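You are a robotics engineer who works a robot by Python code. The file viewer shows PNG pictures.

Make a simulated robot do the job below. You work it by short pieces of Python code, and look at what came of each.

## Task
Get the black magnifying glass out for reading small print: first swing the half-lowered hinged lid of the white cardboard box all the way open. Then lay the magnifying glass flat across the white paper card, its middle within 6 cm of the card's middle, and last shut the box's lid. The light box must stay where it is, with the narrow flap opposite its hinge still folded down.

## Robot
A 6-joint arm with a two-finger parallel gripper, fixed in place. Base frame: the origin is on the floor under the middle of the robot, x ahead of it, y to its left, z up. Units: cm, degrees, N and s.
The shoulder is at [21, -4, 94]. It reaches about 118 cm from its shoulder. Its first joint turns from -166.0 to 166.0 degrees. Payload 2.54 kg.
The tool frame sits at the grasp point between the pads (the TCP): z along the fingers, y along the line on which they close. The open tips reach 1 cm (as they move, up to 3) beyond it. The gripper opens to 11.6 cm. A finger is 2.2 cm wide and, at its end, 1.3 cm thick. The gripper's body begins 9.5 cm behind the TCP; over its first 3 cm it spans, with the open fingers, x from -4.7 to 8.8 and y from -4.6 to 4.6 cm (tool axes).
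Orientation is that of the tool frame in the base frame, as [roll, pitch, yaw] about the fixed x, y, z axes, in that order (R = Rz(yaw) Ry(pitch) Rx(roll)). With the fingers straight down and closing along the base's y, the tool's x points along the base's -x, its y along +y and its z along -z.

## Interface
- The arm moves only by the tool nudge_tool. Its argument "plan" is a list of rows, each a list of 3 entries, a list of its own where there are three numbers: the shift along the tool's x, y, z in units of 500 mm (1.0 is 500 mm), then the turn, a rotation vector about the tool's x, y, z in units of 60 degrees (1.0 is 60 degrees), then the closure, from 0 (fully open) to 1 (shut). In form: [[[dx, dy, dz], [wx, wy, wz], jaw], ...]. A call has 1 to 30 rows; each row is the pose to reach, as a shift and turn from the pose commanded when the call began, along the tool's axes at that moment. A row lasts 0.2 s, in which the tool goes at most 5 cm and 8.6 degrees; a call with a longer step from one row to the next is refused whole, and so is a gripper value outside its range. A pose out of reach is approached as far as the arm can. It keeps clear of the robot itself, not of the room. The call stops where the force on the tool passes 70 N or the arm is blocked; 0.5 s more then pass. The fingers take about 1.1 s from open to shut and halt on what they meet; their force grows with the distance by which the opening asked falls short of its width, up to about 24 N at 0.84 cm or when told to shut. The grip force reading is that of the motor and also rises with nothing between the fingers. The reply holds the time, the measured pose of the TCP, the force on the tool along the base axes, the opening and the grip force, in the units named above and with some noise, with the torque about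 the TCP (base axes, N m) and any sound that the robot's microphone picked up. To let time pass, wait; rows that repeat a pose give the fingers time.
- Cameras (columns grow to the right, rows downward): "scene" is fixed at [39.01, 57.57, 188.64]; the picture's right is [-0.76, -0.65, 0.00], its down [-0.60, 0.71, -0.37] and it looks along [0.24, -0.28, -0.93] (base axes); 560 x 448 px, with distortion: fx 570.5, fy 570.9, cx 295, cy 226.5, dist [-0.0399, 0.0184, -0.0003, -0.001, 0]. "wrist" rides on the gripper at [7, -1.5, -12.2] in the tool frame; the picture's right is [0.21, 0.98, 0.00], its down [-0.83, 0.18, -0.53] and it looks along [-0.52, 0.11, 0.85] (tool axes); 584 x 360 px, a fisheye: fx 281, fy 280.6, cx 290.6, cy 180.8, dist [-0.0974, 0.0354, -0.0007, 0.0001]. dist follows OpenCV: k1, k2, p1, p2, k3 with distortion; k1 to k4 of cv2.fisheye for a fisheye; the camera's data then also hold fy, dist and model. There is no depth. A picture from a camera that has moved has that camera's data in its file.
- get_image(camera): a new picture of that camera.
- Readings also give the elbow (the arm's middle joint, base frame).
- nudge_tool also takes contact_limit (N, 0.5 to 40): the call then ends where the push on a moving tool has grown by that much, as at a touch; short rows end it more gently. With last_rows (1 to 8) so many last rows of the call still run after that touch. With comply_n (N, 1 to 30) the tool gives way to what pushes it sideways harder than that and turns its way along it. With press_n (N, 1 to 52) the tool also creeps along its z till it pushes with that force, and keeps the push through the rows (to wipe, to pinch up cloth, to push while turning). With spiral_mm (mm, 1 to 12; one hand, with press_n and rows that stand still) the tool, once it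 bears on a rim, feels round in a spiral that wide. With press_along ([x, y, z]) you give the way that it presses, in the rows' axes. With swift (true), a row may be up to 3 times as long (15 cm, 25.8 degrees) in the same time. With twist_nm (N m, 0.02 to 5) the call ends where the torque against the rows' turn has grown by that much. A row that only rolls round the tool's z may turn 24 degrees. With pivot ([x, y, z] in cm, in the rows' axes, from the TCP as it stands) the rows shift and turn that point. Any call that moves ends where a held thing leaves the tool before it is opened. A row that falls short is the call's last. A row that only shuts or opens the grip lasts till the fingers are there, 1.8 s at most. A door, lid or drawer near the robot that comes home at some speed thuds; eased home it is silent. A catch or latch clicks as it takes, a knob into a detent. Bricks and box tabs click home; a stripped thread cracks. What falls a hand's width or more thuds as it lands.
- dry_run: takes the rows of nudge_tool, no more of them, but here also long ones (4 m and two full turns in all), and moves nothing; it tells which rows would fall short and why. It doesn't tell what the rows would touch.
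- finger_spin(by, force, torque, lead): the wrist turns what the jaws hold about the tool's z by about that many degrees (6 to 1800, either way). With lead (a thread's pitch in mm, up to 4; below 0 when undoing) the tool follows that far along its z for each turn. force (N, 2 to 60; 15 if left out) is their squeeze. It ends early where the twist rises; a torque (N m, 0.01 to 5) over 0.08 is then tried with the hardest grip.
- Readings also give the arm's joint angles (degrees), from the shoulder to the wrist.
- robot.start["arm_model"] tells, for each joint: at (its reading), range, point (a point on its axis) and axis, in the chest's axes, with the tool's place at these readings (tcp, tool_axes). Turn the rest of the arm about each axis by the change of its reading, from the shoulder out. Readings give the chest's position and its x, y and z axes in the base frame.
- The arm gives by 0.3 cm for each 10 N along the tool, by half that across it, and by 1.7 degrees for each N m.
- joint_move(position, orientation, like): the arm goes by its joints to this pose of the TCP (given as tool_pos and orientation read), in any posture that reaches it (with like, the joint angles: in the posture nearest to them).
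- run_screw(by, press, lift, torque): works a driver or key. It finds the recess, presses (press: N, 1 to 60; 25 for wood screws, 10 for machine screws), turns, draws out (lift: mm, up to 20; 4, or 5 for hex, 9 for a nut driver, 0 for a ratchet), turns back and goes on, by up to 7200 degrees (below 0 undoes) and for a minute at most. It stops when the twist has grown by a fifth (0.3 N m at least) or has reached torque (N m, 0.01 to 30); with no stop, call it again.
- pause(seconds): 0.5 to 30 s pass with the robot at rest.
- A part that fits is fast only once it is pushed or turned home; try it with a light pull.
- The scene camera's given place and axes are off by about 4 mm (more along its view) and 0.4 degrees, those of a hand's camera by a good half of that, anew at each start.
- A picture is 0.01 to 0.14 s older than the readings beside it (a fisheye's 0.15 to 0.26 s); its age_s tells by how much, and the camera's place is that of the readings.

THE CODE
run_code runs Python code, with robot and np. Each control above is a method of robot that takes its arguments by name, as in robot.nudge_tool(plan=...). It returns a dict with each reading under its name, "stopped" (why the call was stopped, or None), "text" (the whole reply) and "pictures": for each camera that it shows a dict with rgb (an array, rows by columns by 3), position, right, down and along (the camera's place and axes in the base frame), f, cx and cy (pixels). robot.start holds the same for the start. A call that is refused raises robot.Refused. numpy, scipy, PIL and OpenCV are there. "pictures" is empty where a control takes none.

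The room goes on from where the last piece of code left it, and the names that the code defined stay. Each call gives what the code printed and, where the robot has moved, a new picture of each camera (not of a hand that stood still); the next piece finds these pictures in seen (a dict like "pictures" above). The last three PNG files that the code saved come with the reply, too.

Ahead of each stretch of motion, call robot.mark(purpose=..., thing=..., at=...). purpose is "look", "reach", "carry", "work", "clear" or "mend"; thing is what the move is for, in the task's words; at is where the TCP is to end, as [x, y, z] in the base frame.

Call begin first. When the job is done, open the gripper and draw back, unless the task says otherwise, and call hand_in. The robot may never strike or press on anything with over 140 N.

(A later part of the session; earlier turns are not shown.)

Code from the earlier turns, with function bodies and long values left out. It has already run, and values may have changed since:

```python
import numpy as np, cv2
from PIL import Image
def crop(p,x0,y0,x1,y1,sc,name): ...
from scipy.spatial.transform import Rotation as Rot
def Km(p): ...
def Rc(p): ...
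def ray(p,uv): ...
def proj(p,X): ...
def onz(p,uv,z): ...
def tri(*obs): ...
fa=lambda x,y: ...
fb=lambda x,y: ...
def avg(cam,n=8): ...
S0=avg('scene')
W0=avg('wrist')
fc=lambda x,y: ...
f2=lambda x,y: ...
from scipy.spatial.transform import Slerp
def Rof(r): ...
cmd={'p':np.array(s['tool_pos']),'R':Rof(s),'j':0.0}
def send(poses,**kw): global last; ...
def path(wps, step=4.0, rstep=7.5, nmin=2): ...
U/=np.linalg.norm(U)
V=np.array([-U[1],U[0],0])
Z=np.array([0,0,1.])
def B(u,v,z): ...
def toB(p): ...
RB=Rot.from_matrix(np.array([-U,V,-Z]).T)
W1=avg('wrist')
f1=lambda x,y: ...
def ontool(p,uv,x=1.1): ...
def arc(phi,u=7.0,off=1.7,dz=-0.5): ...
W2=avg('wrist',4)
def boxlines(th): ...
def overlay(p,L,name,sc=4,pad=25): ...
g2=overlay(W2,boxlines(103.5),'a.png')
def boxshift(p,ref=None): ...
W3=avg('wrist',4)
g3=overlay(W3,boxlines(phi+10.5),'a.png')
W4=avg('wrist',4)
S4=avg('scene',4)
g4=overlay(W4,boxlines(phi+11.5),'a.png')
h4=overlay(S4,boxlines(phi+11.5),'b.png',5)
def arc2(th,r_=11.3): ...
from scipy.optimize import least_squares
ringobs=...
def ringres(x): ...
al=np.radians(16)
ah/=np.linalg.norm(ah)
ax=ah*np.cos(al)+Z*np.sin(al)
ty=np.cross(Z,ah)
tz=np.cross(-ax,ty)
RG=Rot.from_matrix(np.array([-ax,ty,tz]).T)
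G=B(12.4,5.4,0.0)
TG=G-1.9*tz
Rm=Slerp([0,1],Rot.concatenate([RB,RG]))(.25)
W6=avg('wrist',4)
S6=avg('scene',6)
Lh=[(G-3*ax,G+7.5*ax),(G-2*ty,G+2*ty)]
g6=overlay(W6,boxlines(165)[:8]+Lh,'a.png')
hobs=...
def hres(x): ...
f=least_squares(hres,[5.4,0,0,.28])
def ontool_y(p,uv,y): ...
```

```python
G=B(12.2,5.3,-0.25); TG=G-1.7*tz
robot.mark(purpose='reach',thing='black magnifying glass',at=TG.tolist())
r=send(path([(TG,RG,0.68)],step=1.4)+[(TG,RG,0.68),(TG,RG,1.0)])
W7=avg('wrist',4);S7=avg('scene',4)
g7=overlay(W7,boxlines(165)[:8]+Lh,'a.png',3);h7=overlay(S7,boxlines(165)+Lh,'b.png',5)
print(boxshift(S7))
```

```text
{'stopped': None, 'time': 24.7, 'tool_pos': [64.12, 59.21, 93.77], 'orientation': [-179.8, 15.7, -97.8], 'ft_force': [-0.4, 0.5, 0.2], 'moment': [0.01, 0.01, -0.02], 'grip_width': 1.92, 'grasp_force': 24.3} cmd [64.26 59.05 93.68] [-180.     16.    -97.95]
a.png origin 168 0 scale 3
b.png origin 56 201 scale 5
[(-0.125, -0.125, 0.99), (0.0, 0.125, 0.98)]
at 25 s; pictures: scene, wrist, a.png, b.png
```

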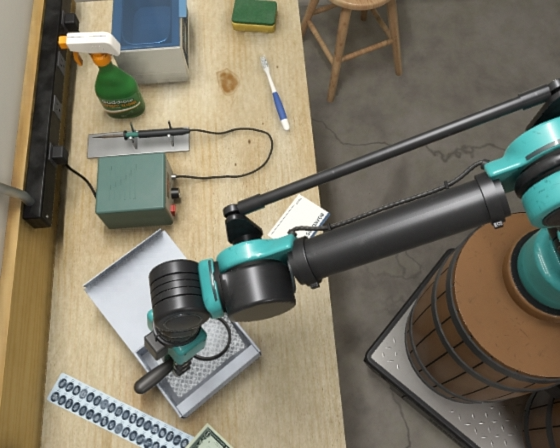

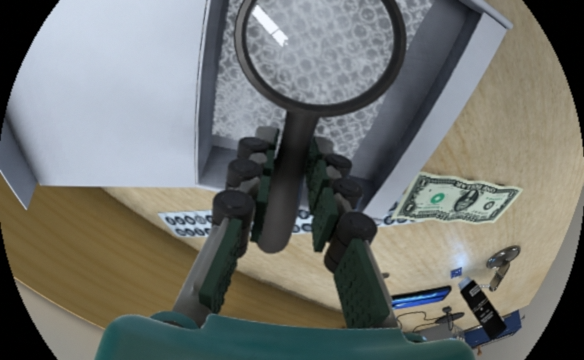

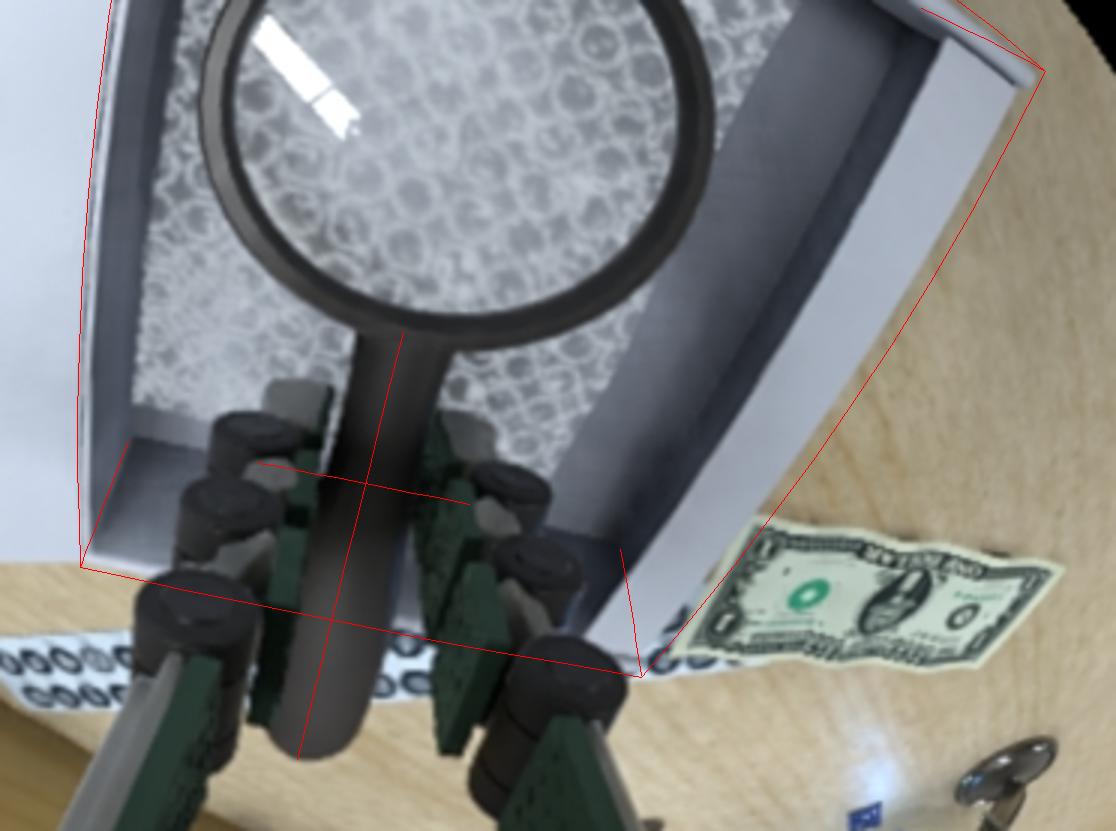

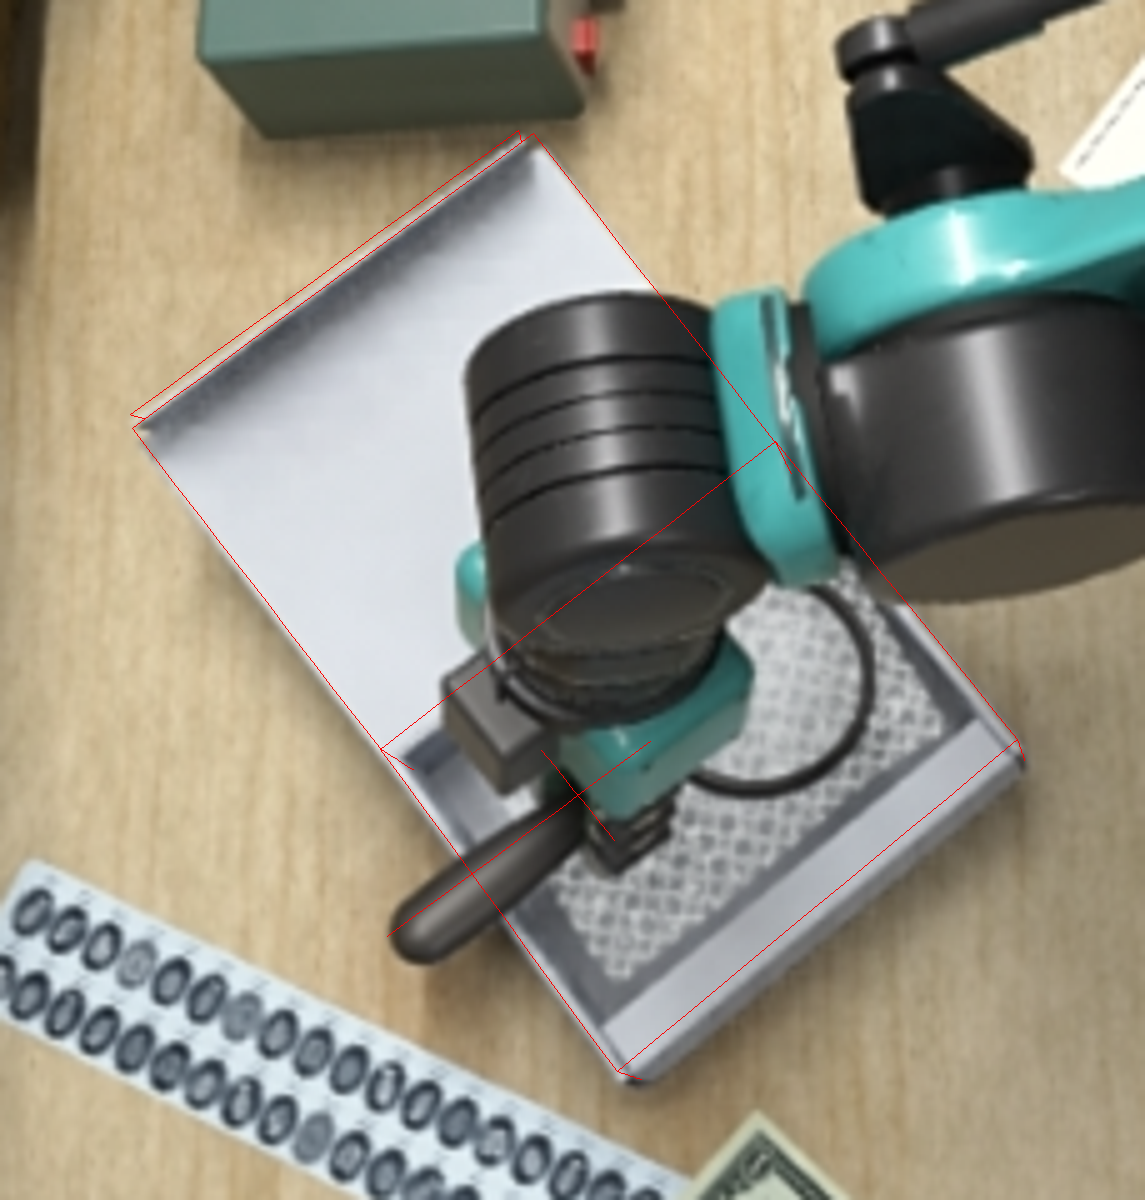

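```python
C=np.array([65.05,25.85,87.95])
hd=np.array([-0.27,0.963,0]);hd/=np.linalg.norm(hd)
def Rplace(deg):
    a=hd*np.cos(np.radians(deg))+Z*np.sin(np.radians(deg)); y=np.cross(Z,hd); return Rot.from_matrix(np.array([-a,y,np.cross(-a,y)]).T)
RP=Rplace(3)
lensC=C+np.array([1.1,-0.9,0]); TP=lensC+6.9*hd+Z*2.6
print(TP,'middle',lensC+5.4*hd,np.linalg.norm(lensC+5.4*hd-C))
robot.mark(purpose='carry',thing='black magnifying glass',at=TP.tolist())
Rm=Slerp([0,1],Rot.concatenate([RG,RP]))(.2)
r=send(path([(TG+3*Z+0.2*U,RG,1),(TG+8*Z-0.3*U,Rm,1)],step=2.0))
W8=avg('wrist',4);S8=avg('scene',4)
print(boxshift(S8))
Image.fromarray(np.vstack([W7['rgb'][:270,150:450],W8['rgb'][:270,150:450]])).resize((600,1080),Image.BICUBIC).save('a.png')
```

```text
[64.29 31.59 90.55] middle [64.69 30.15 87.95] 4.314363226440275
{'stopped': None, 'time': 26.7, 'tool_pos': [64.06, 58.91, 101.83], 'orientation': [-179.4, 13.3, -92.9], 'ft_force': [0.7, 0.2, -0.3], 'moment': [0.04, -0.02, 0.01], 'grip_width': 1.92, 'grasp_force': 23.9} cmd [ 64.21  58.76 101.68] [-179.56   13.42  -93.14]
[(0.0, -0.125, 0.99), (0.0, 0.0, 0.99)]
at 27 s; pictures: scene, wrist, a.png
```

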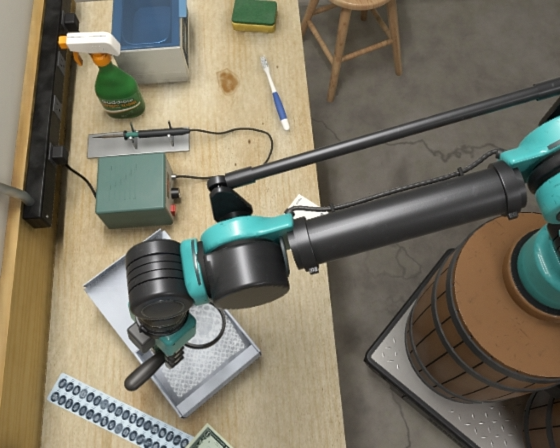

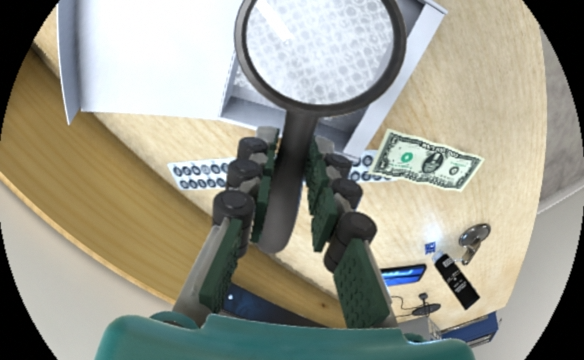

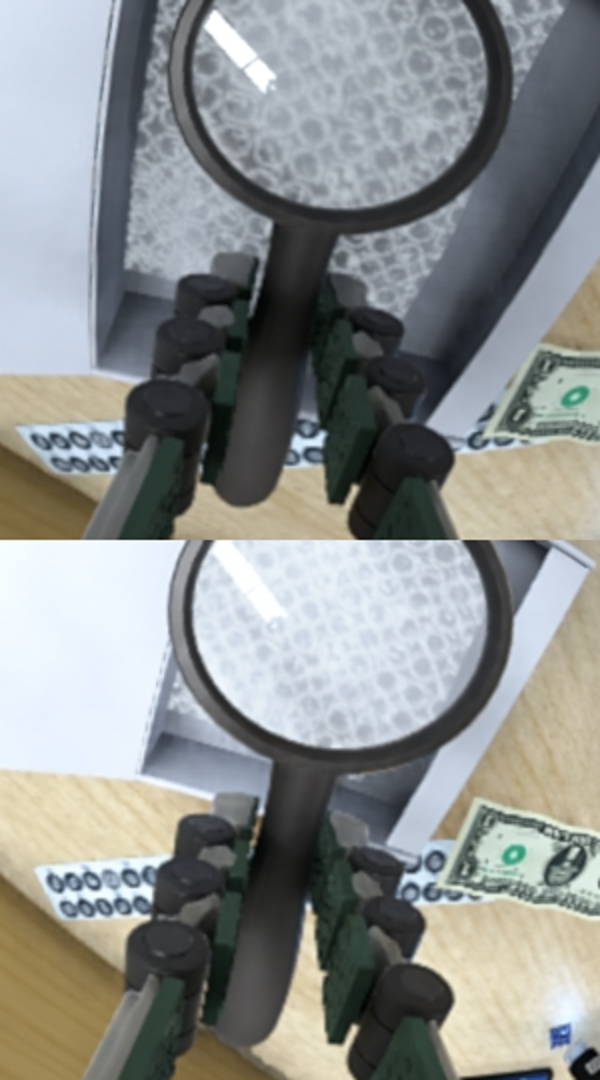

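```python
RP=Rplace(2.7)
lensC=C+np.array([1.55,-1.6,0]); TP=lensC+6.9*hd+Z*2.7
robot.mark(purpose='carry',thing='black magnifying glass',at=TP.tolist())
Sl=Slerp([0,1],Rot.concatenate([cmd['R'],RP]))
r=send(path([(np.array([64.5,44,100.8]),Sl(.65),1),(TP+np.array([0,2.5,5.5]),RP,1),(TP+1.6*Z,RP,1)],step=3.2))
W9=avg('wrist',4);S9=avg('scene',4)
d=np.abs(W9['rgb'][100:125,285:325].astype(float)-W8['rgb'][100:125,285:325]).mean();print(d)
cardL=[np.array([61.95,20.26,87.9]),np.array([61.02,30.74,87.9]),np.array([68.3,31.4,87.9]),np.array([69.26,20.94,87.9])]
cardL=list(zip(cardL,cardL[1:]+cardL[:1]))
g9=overlay(W9,cardL,'a.png',3,pad=90)
```

```text
{'stopped': None, 'time': 29.6, 'tool_pos': [64.6, 30.86, 92.44], 'orientation': [179.8, 2.7, -74.3], 'ft_force': [0.7, 0.6, -0.2], 'moment': [0.04, 0.03, 0.03], 'grip_width': 1.92, 'grasp_force': 23.7} cmd [64.74 30.89 92.25] [180.     2.7  -74.34]
8.737666666666666
a.png origin 147 0 scale 3
at 30 s; pictures: scene, wrist, a.png
```

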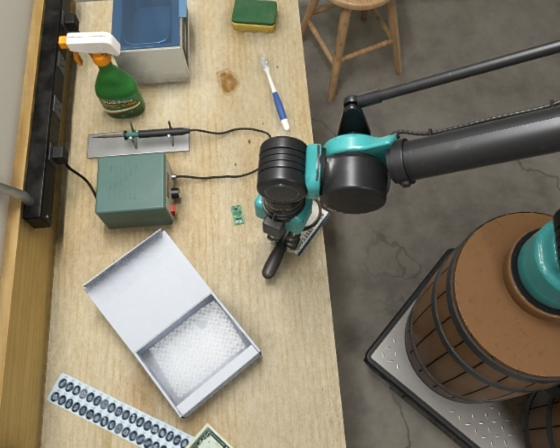

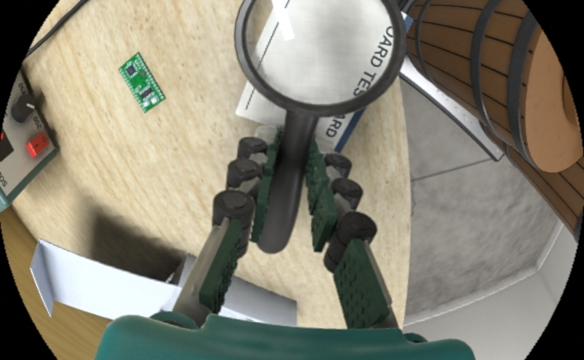

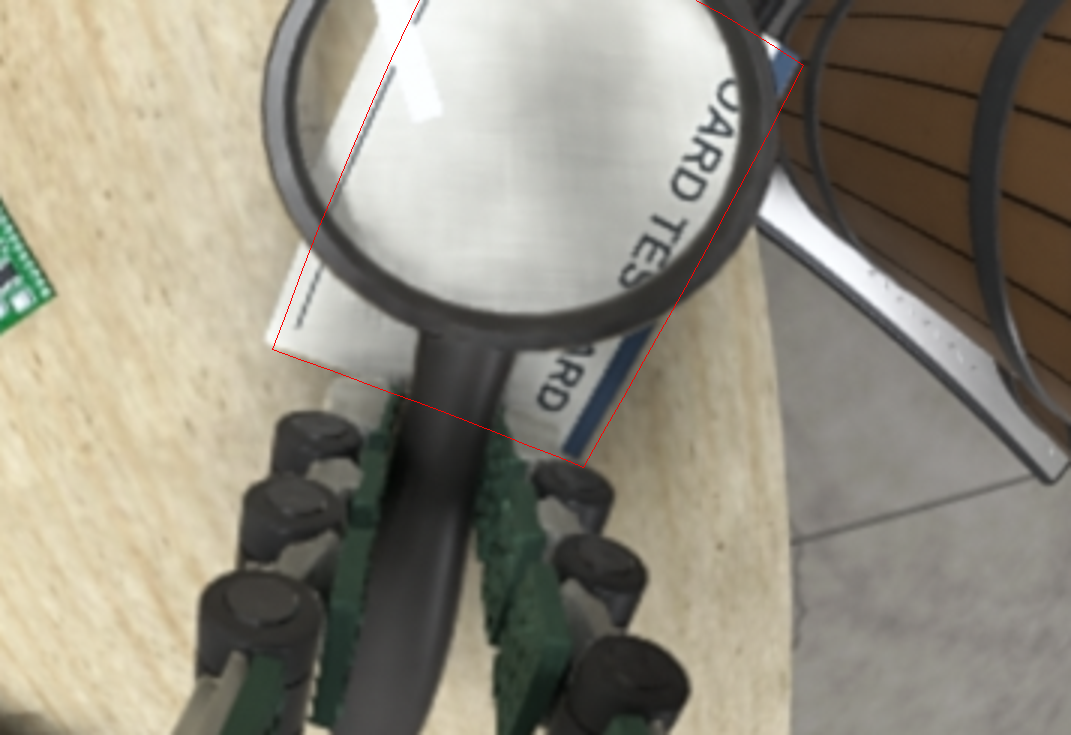

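```python
robot.mark(purpose='carry',thing='black magnifying glass',at=TP.tolist())
r=send([(TP+h*Z,RP,1) for h in [1.25,0.9,0.65,0.45,0.3,0.18,0.06,-0.06,-0.18,-0.3,-0.42,-0.54,-0.66,-0.8]],contact_limit=2.5)
print(r['text'])
W10=avg('wrist',4)
Image.fromarray(np.vstack([W9['rgb'][:270,150:450],W10['rgb'][:270,150:450]])).resize((600,1080),Image.BICUBIC).save('a.png')
```

```text
{'stopped': "stopped in row 8: the force on the tool changed by as much as was asked; the commanded pose now lies on the row's line, as far along as the tool got", 'time': 31.6, 'tool_pos': [64.71, 30.99, 91.1], 'orientation': [179.8, 2.7, -74.3], 'ft_force': [-0.8, -0.4, -0.6], 'moment': [0.01, 0.01, 0.02], 'grip_width': 1.92, 'grasp_force': 23.6} cmd [64.71 30.99 91.1 ] [179.8   2.7 -74.3]
time: 31.6
tool_pos: [64.71, 30.99, 91.1]
orientation: [179.8, 2.7, -74.3]
ft_force: [-0.8, -0.4, -0.6]
moment: [0.01, 0.01, 0.02]
grip_width: 1.92
grasp_force: 23.6
joint angles: [-37.6, 15.8, 0.0, 122.4, 2.4, 89.1, -68.1]
elbow: [30.79, 3.51, 136.68]
joints allow a turn about the tool's z of: [240.0, -100.0]
chest position: [21.17, -0.02, 93.86]
chest axes: [[1.0, 0.0, -0.0008], [0.0, 1.0, -0.0006], [0.0008, 0.0006, 1.0]]
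stopped in row 8: the force on the tool changed by as much as was asked; the commanded pose now lies on the row's line, as far along as the tool got
at 32 s; pictures: scene, wrist, a.png
```

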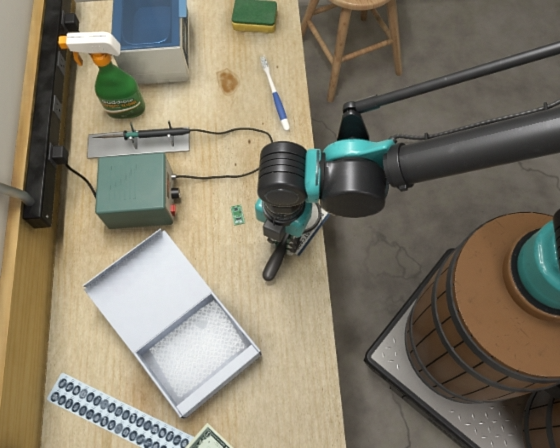

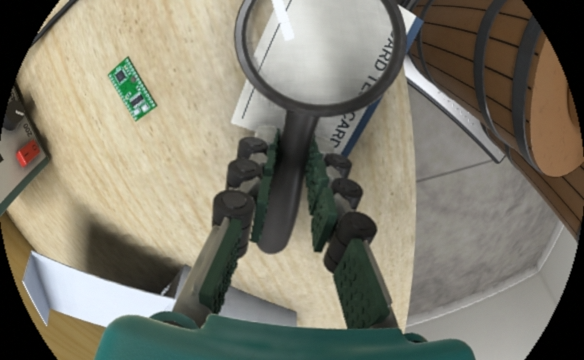

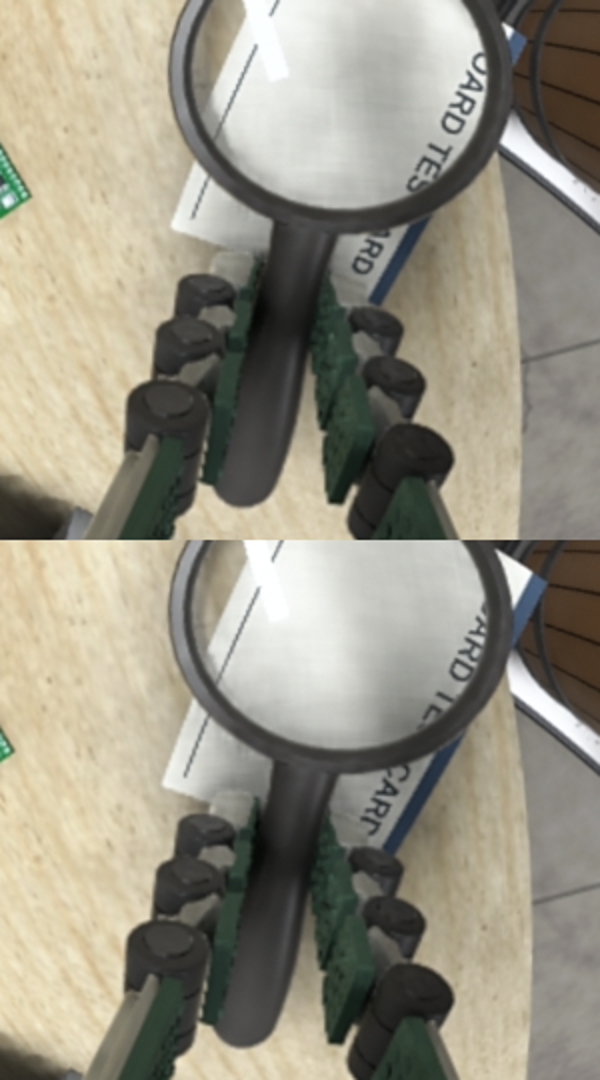

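```python
P0=cmd['p'].copy(); R0=cmd['R']
robot.mark(purpose='clear',thing='black magnifying glass',at=(P0+5*Z).tolist())
r=send([(P0,R0,j) for j in [0.86,0.8,0.72,0.64,0.64]]+[(P0+h*Z,R0,0.64) for h in [0.5,1.8,3.5,5]])
W11=avg('wrist',3)
def rhat(th): t=np.radians(th); return V*np.cos(t)+Z*np.sin(t)
def nin(th): t=np.radians(th); return V*np.sin(t)-Z*np.cos(t)   # the way the lip points
def Rlid(th): return Rot.from_matrix(np.array([-U,-rhat(th),-nin(th)]).T)
print(np.linalg.det(np.array([-U,-rhat(165),-nin(165)])))
Hc=B(8.3,-0.1,0.1)
pre=Hc+13.55*rhat(165)+(2.8+4.8)*nin(165)
print(pre)
g11=overlay(W11,cardL,'a.png',3,pad=90)
```

```text
{'stopped': None, 'time': 35.2, 'tool_pos': [64.64, 30.79, 96.0], 'orientation': [-179.8, 2.8, -74.4], 'ft_force': [-0.1, 0.9, 0.1], 'moment': [0.05, -0.02, 0.02], 'grip_width': 4.13, 'grasp_force': 0.1} cmd [64.71 30.99 96.1 ] [179.8   2.7 -74.3]
0.9999999999999998
[ 79.96  52.9  103.25]
a.png origin 155 0 scale 3
at 35 s; pictures: scene, wrist, a.png
```

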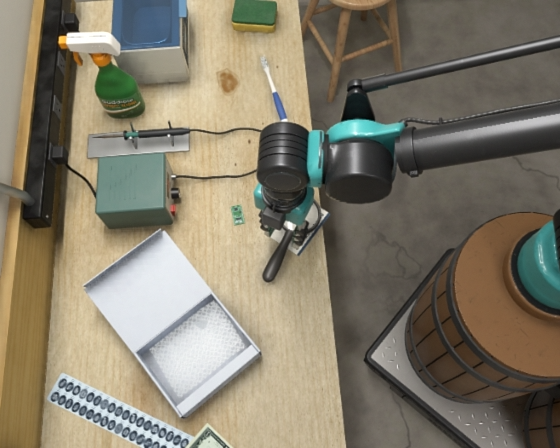

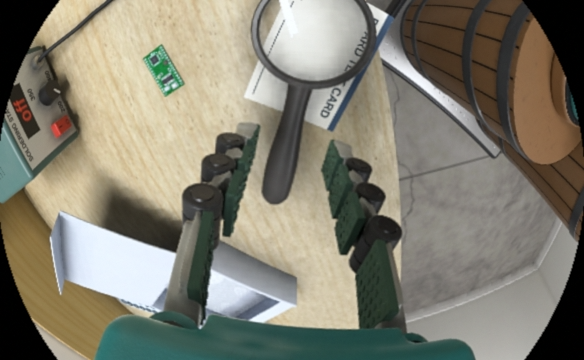

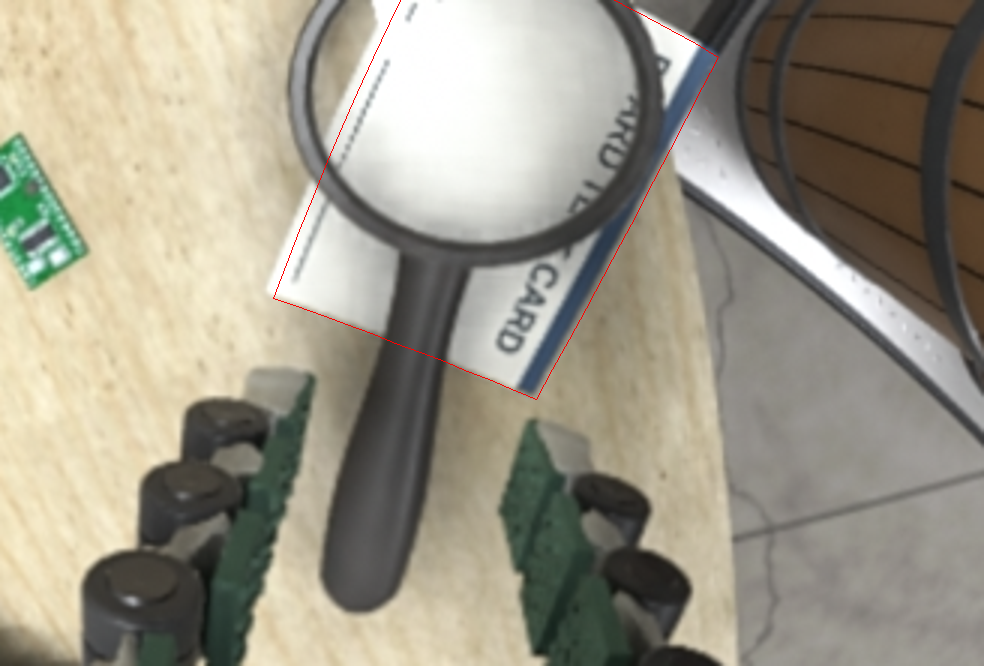

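```python
robot.mark(purpose='reach',thing="box's lid",at=(pre-3.5*nin(165)).tolist())
Sl=Slerp([0,1],Rot.concatenate([cmd['R'],Rlid(165)]))
r=send(path([(np.array([70.5,39.5,102.5]),Sl(.45),0.66),(pre,Rlid(165),0.7)],step=3.6))
W12=avg('wrist',5);S12=avg('scene',5)
g12=overlay(W12,boxlines(165),'a.png',4);g11=overlay(W11,boxlines(165),'b.png',5,pad=15);h9=overlay(S9,boxlines(165),'c.png',5)
```

```text
{'stopped': None, 'time': 38.2, 'tool_pos': [79.8, 52.82, 103.15], 'orientation': [-165.0, -0.1, -99.7], 'ft_force': [0.0, -0.1, 0.0], 'moment': [0.03, 0.02, 0.0], 'grip_width': 3.54, 'grasp_force': 0.2} cmd [ 79.96  52.9  103.25] [-165.      0.    -99.67]
a.png origin 244 0 scale 4
b.png origin 34 199 scale 5
c.png origin 56 201 scale 5
at 38 s; pictures: scene, wrist, a.png, b.png, c.png
```

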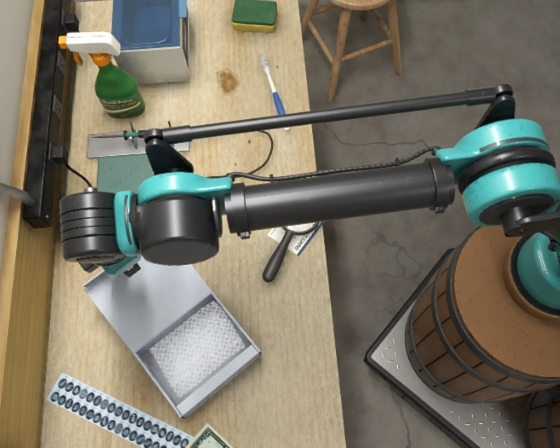

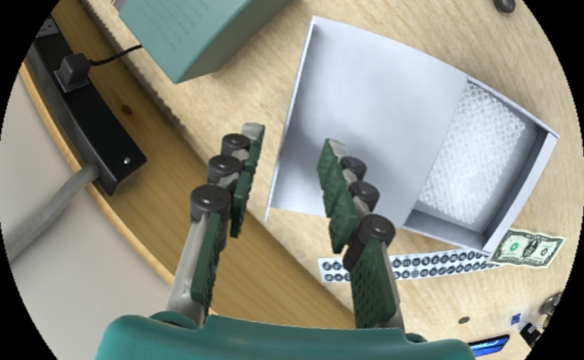

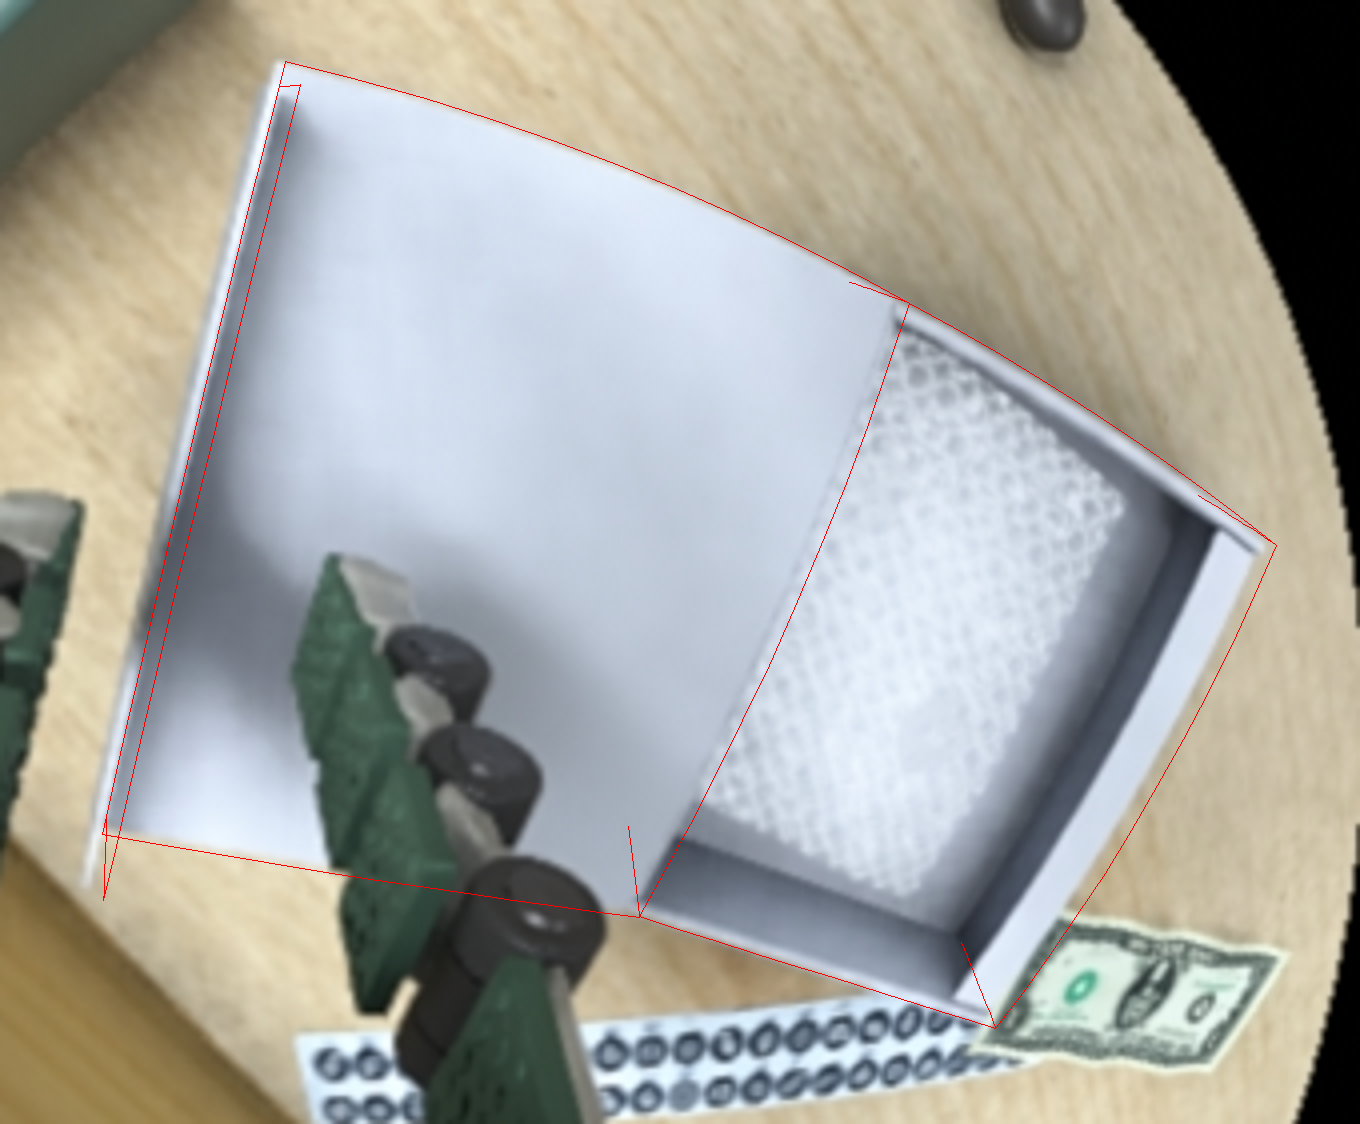

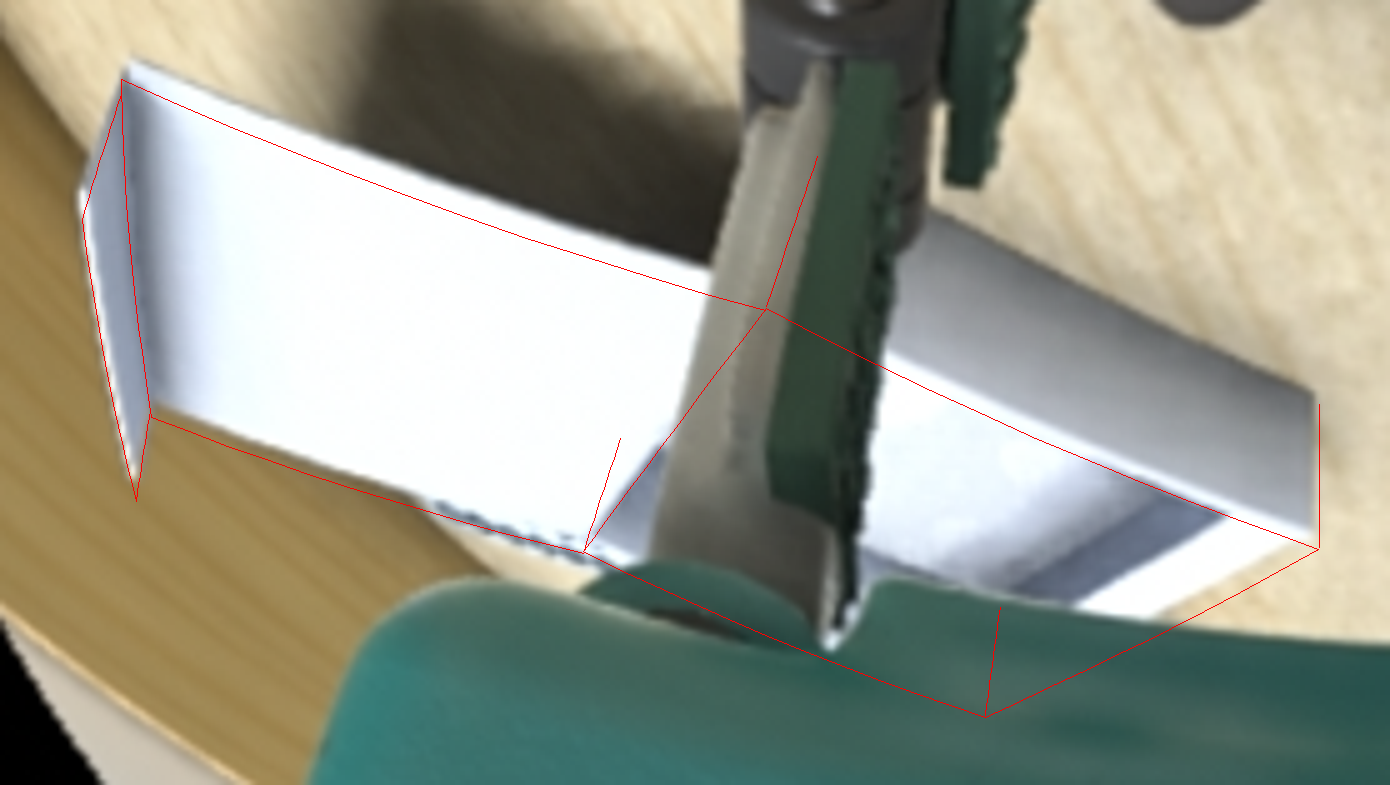

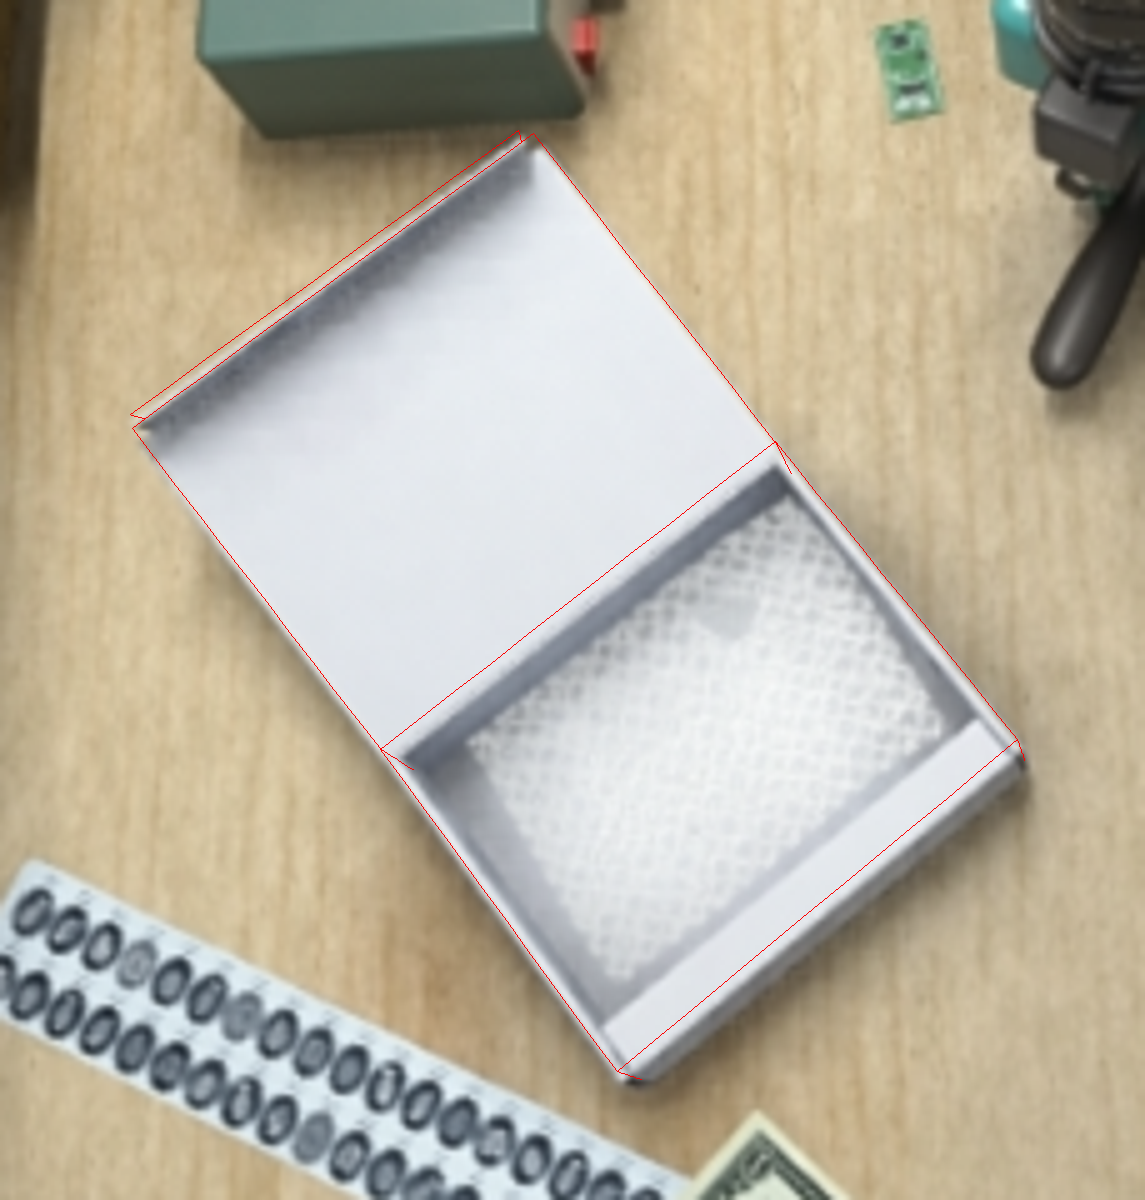

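```python
O=[] # (pic, uv, name, angle index)
def add(p,g,k,**kw):
    for n,q in kw.items(): O.append((p,np.array(g(*q)),n,k))
add(S0,fa,0,tn=(709,202),tf=(165,634),fn=(754,300),ff=(248,703),hn=(612,122),hf=(135,495),cn=(903,490),cf=(430,880))
add(W0,fb,0,tn=(549,706),tf=(700,806),fn=(570,622),ff=(720,735),hn=(252,632),cn=(465,318),bn=(405,258),bh=(198,558))
add(W1,f1,0,tn=(180,336),tf=(207,1078),fn=(353,361),ff=(322,1040),hn=(108,103),cn=(692,186),bn=(698,143),bh=(182,63))
add(W2,g2,1,tn=(214,68),fn=(439,145),cn=(1000,278),cf=(797,805))
add(W3,g3,2,tn=(222,82),fn=(390,153),hn=(690,176),cn=(1143,370),cf=(925,862))
add(W4,g4,3,tn=(246,87),fn=(338,145),hn=(884,268),cn=(1268,474),hf=(640,905))
add(S4,h4,3,tf=(138,448),hn=(786,452),hf=(394,758),cn=(1027,750),cf=(634,1078))
add(W6,g6,4,cn=(1100,62),hf=(106,608))
add(W11,g11,4,tn=(128,60),fn=(80,187),ff=(133,482),tf=(152,402),cn=(1314,533),bn=(1315,392))
add(W12,g12,4,tn=(276,61),fn=(272,92),ff=(85,887),tf=(102,828),hn=(897,300),hf=(638,915),cn=(1270,540))
add(S9,h9,4,tn=(535,140),tf=(138,435),hn=(776,447),hf=(384,753),cn=(1017,745),cf=(624,1073))
def adj(p,e):
    q=dict(p); R=Rc(p)@Rot.from_rotvec(e[3:],degrees=True).as_matrix(); q['position']=p['position']+Rc(p)@e[:3]; q['right'],q['down'],q['along']=R.T; return q
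def pt(x,n,k):
    u0,v0,z0,yaw,Lu,Wd,R,rf,nf,ins,zt,zb=x[:12]; t=np.radians(x[12+k])
    u={'n':0,'f':Lu,'h':0}[n[1]]
    if n[0]=='t': v,z=R*np.cos(t),R*np.sin(t)
    if n[0]=='f': v,z=rf*np.cos(t)+nf*np.sin(t),rf*np.sin(t)-nf*np.cos(t); u+=ins if n[1]=='n' else -ins
    if n[0]=='h': v,z=0,0
    if n[0]=='c': v,z=Wd,zt
    if n[0]=='b': v,z=(Wd if n[1]=='n' else 0),zb-z0
    return B(u0,v0,z0)+Rot.from_euler('z',yaw,degrees=True).apply(u*U+v*V+z*Z)
def res(x):
    out=[]
    for p,uv,n,k in O:
        e=x[17:23] if p['model']=='fisheye' else x[23:29]
        out+=list((proj(adj(p,e),pt(x,n,k))[0]-uv)/(1.2 if p['model']=='fisheye' else .7))
    return out+list(x[17:20]/.2)+list(x[20:23]/.25)+list(x[23:26]/.4)+list(x[26:29]/.4)
x0=np.r_[0,-.1,.1,0,16.6,13.5,13.7,13.6,2.75,.5,-.1,-4.3,61,102,128,153,165,np.zeros(12)]
f=least_squares(res,x0);X=f.x;print(X[:12],X[12:17],X[17:],np.sqrt(np.mean(f.fun**2)))
```

```text
[ 0.07 -0.28  0.05  0.29 16.54 13.55 13.7  13.76  2.69  0.48 -0.12 -4.35] [ 60.15 101.72 126.48 150.49 165.84] [ 0.04  0.05 -0.09 -0.05 -0.09 -0.2  -0.01 -0.77 -0.08 -0.21 -0.14 -0.18] 0.7247387452972698
at 38 s; pictures: none, as the robot has not moved
```

```python
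Hc=B(8.3,-0.24,0.05)
def grip(th,dr=0): return Hc+(13.7+dr)*rhat(th)+3.7*nin(th)
ths=[164.5,162,158,153,147.5,142,136.5,131,125.5,120,115,111,108.7,108]
arcp=[(grip(t,0.08*(165.6-t)/57.6),Rlid(t),1) for t in ths]
print(send([(grip(165.6),Rlid(165.6),1)]+arcp,dry=True))
robot.mark(purpose='reach',thing="box's lid",at=grip(165.6).tolist())
r=send(path([(grip(165.6),Rlid(165.6),0.78)],step=1.3)+[(grip(165.6),Rlid(165.6),0.82),(grip(165.6),Rlid(165.6),1.0)])
W13=avg('wrist',3);S13=avg('scene',4);print(boxshift(S13,S9))
g13=overlay(W13,boxlines(165.6),'a.png',3)
```

```text
every row is in reach
{'stopped': None, 'time': 40.6, 'tool_pos': [81.21, 52.62, 99.45], 'orientation': [-165.5, 0.0, -99.7], 'ft_force': [0.8, -0.5, -0.5], 'moment': [-0.04, -0.06, -0.01], 'grip_width': 0.17, 'grasp_force': 19.8} cmd [81.3  52.67 99.34] [-165.6     0.    -99.67]
[(0.25, 0.5, 0.99), (0.25, 0.5, 0.99)]
a.png origin 244 0 scale 3
at 41 s; pictures: scene, wrist, a.png
```

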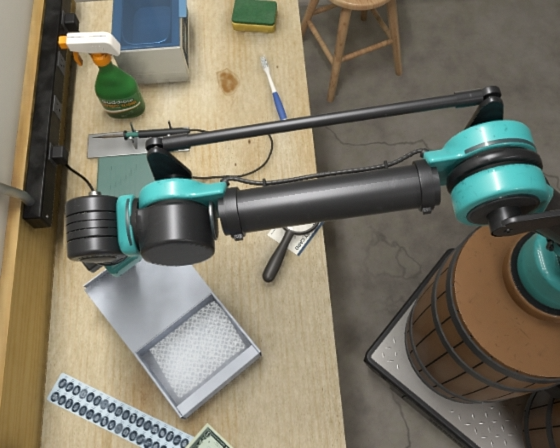

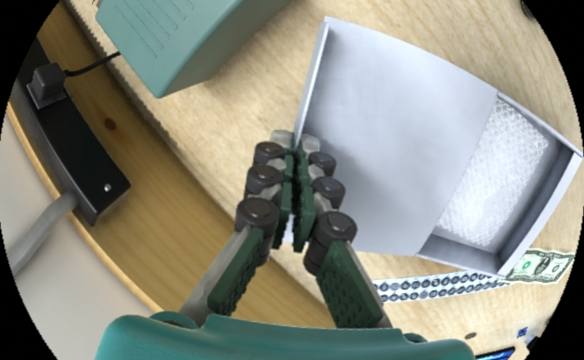

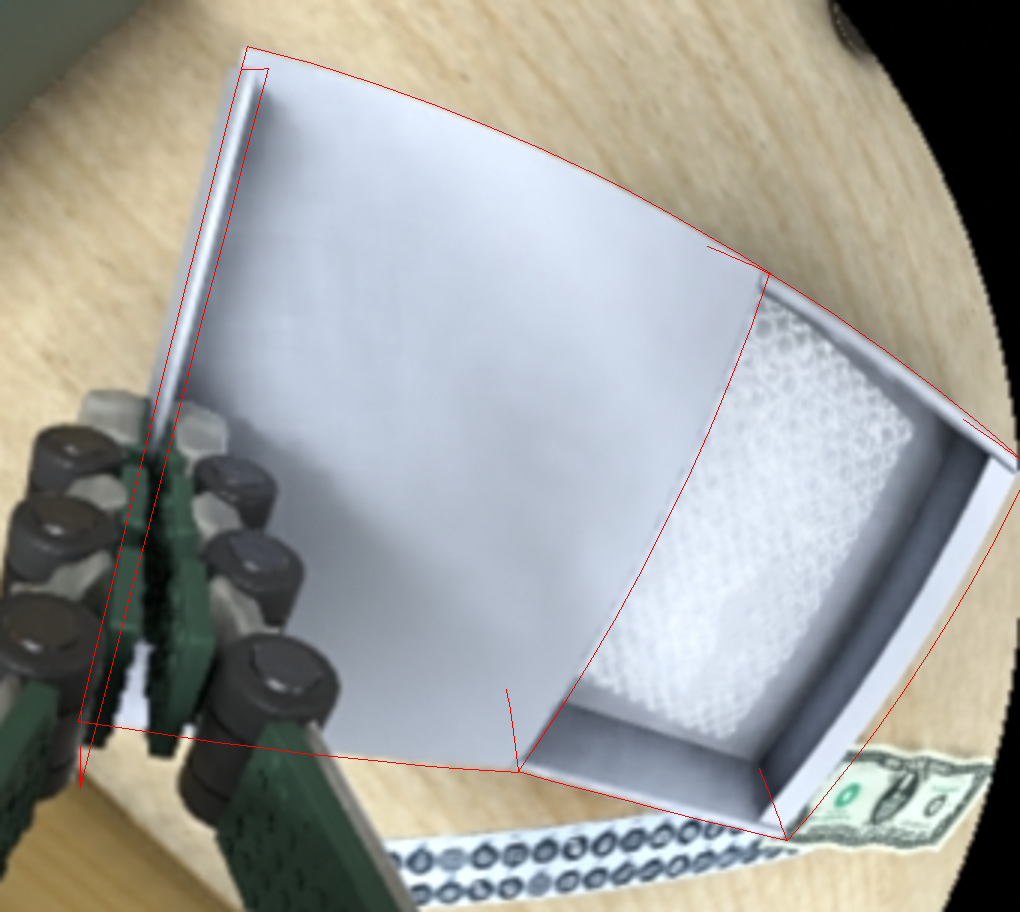

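```python
robot.mark(purpose='work',thing="box's lid",at=grip(108).tolist())
r=send(arcp)
W14=avg('wrist',3);S14=avg('scene',4);print(boxshift(S14,S9),r['joint angles'])
g14=overlay(W14,boxlines(108),'a.png',3);h14=overlay(S14,boxlines(108),'b.png',5)
```

```text
{'stopped': None, 'time': 43.8, 'tool_pos': [69.73, 54.56, 106.45], 'orientation': [-107.6, 0.1, -99.7], 'ft_force': [0.5, 0.4, -0.7], 'moment': [-0.01, -0.02, -0.03], 'grip_width': 0.17, 'grasp_force': 19.8} cmd [ 69.86  54.62 106.6 ] [-108.      0.    -99.67]
[(-0.375, 0.875, 0.96), (0.0, 1.0, 0.99)] [-67.6, 30.2, 0.0, 117.7, -72.0, 77.9, -3.7]
a.png origin 241 0 scale 3
b.png origin 67 220 scale 5
at 44 s; pictures: scene, wrist, a.png, b.png
```

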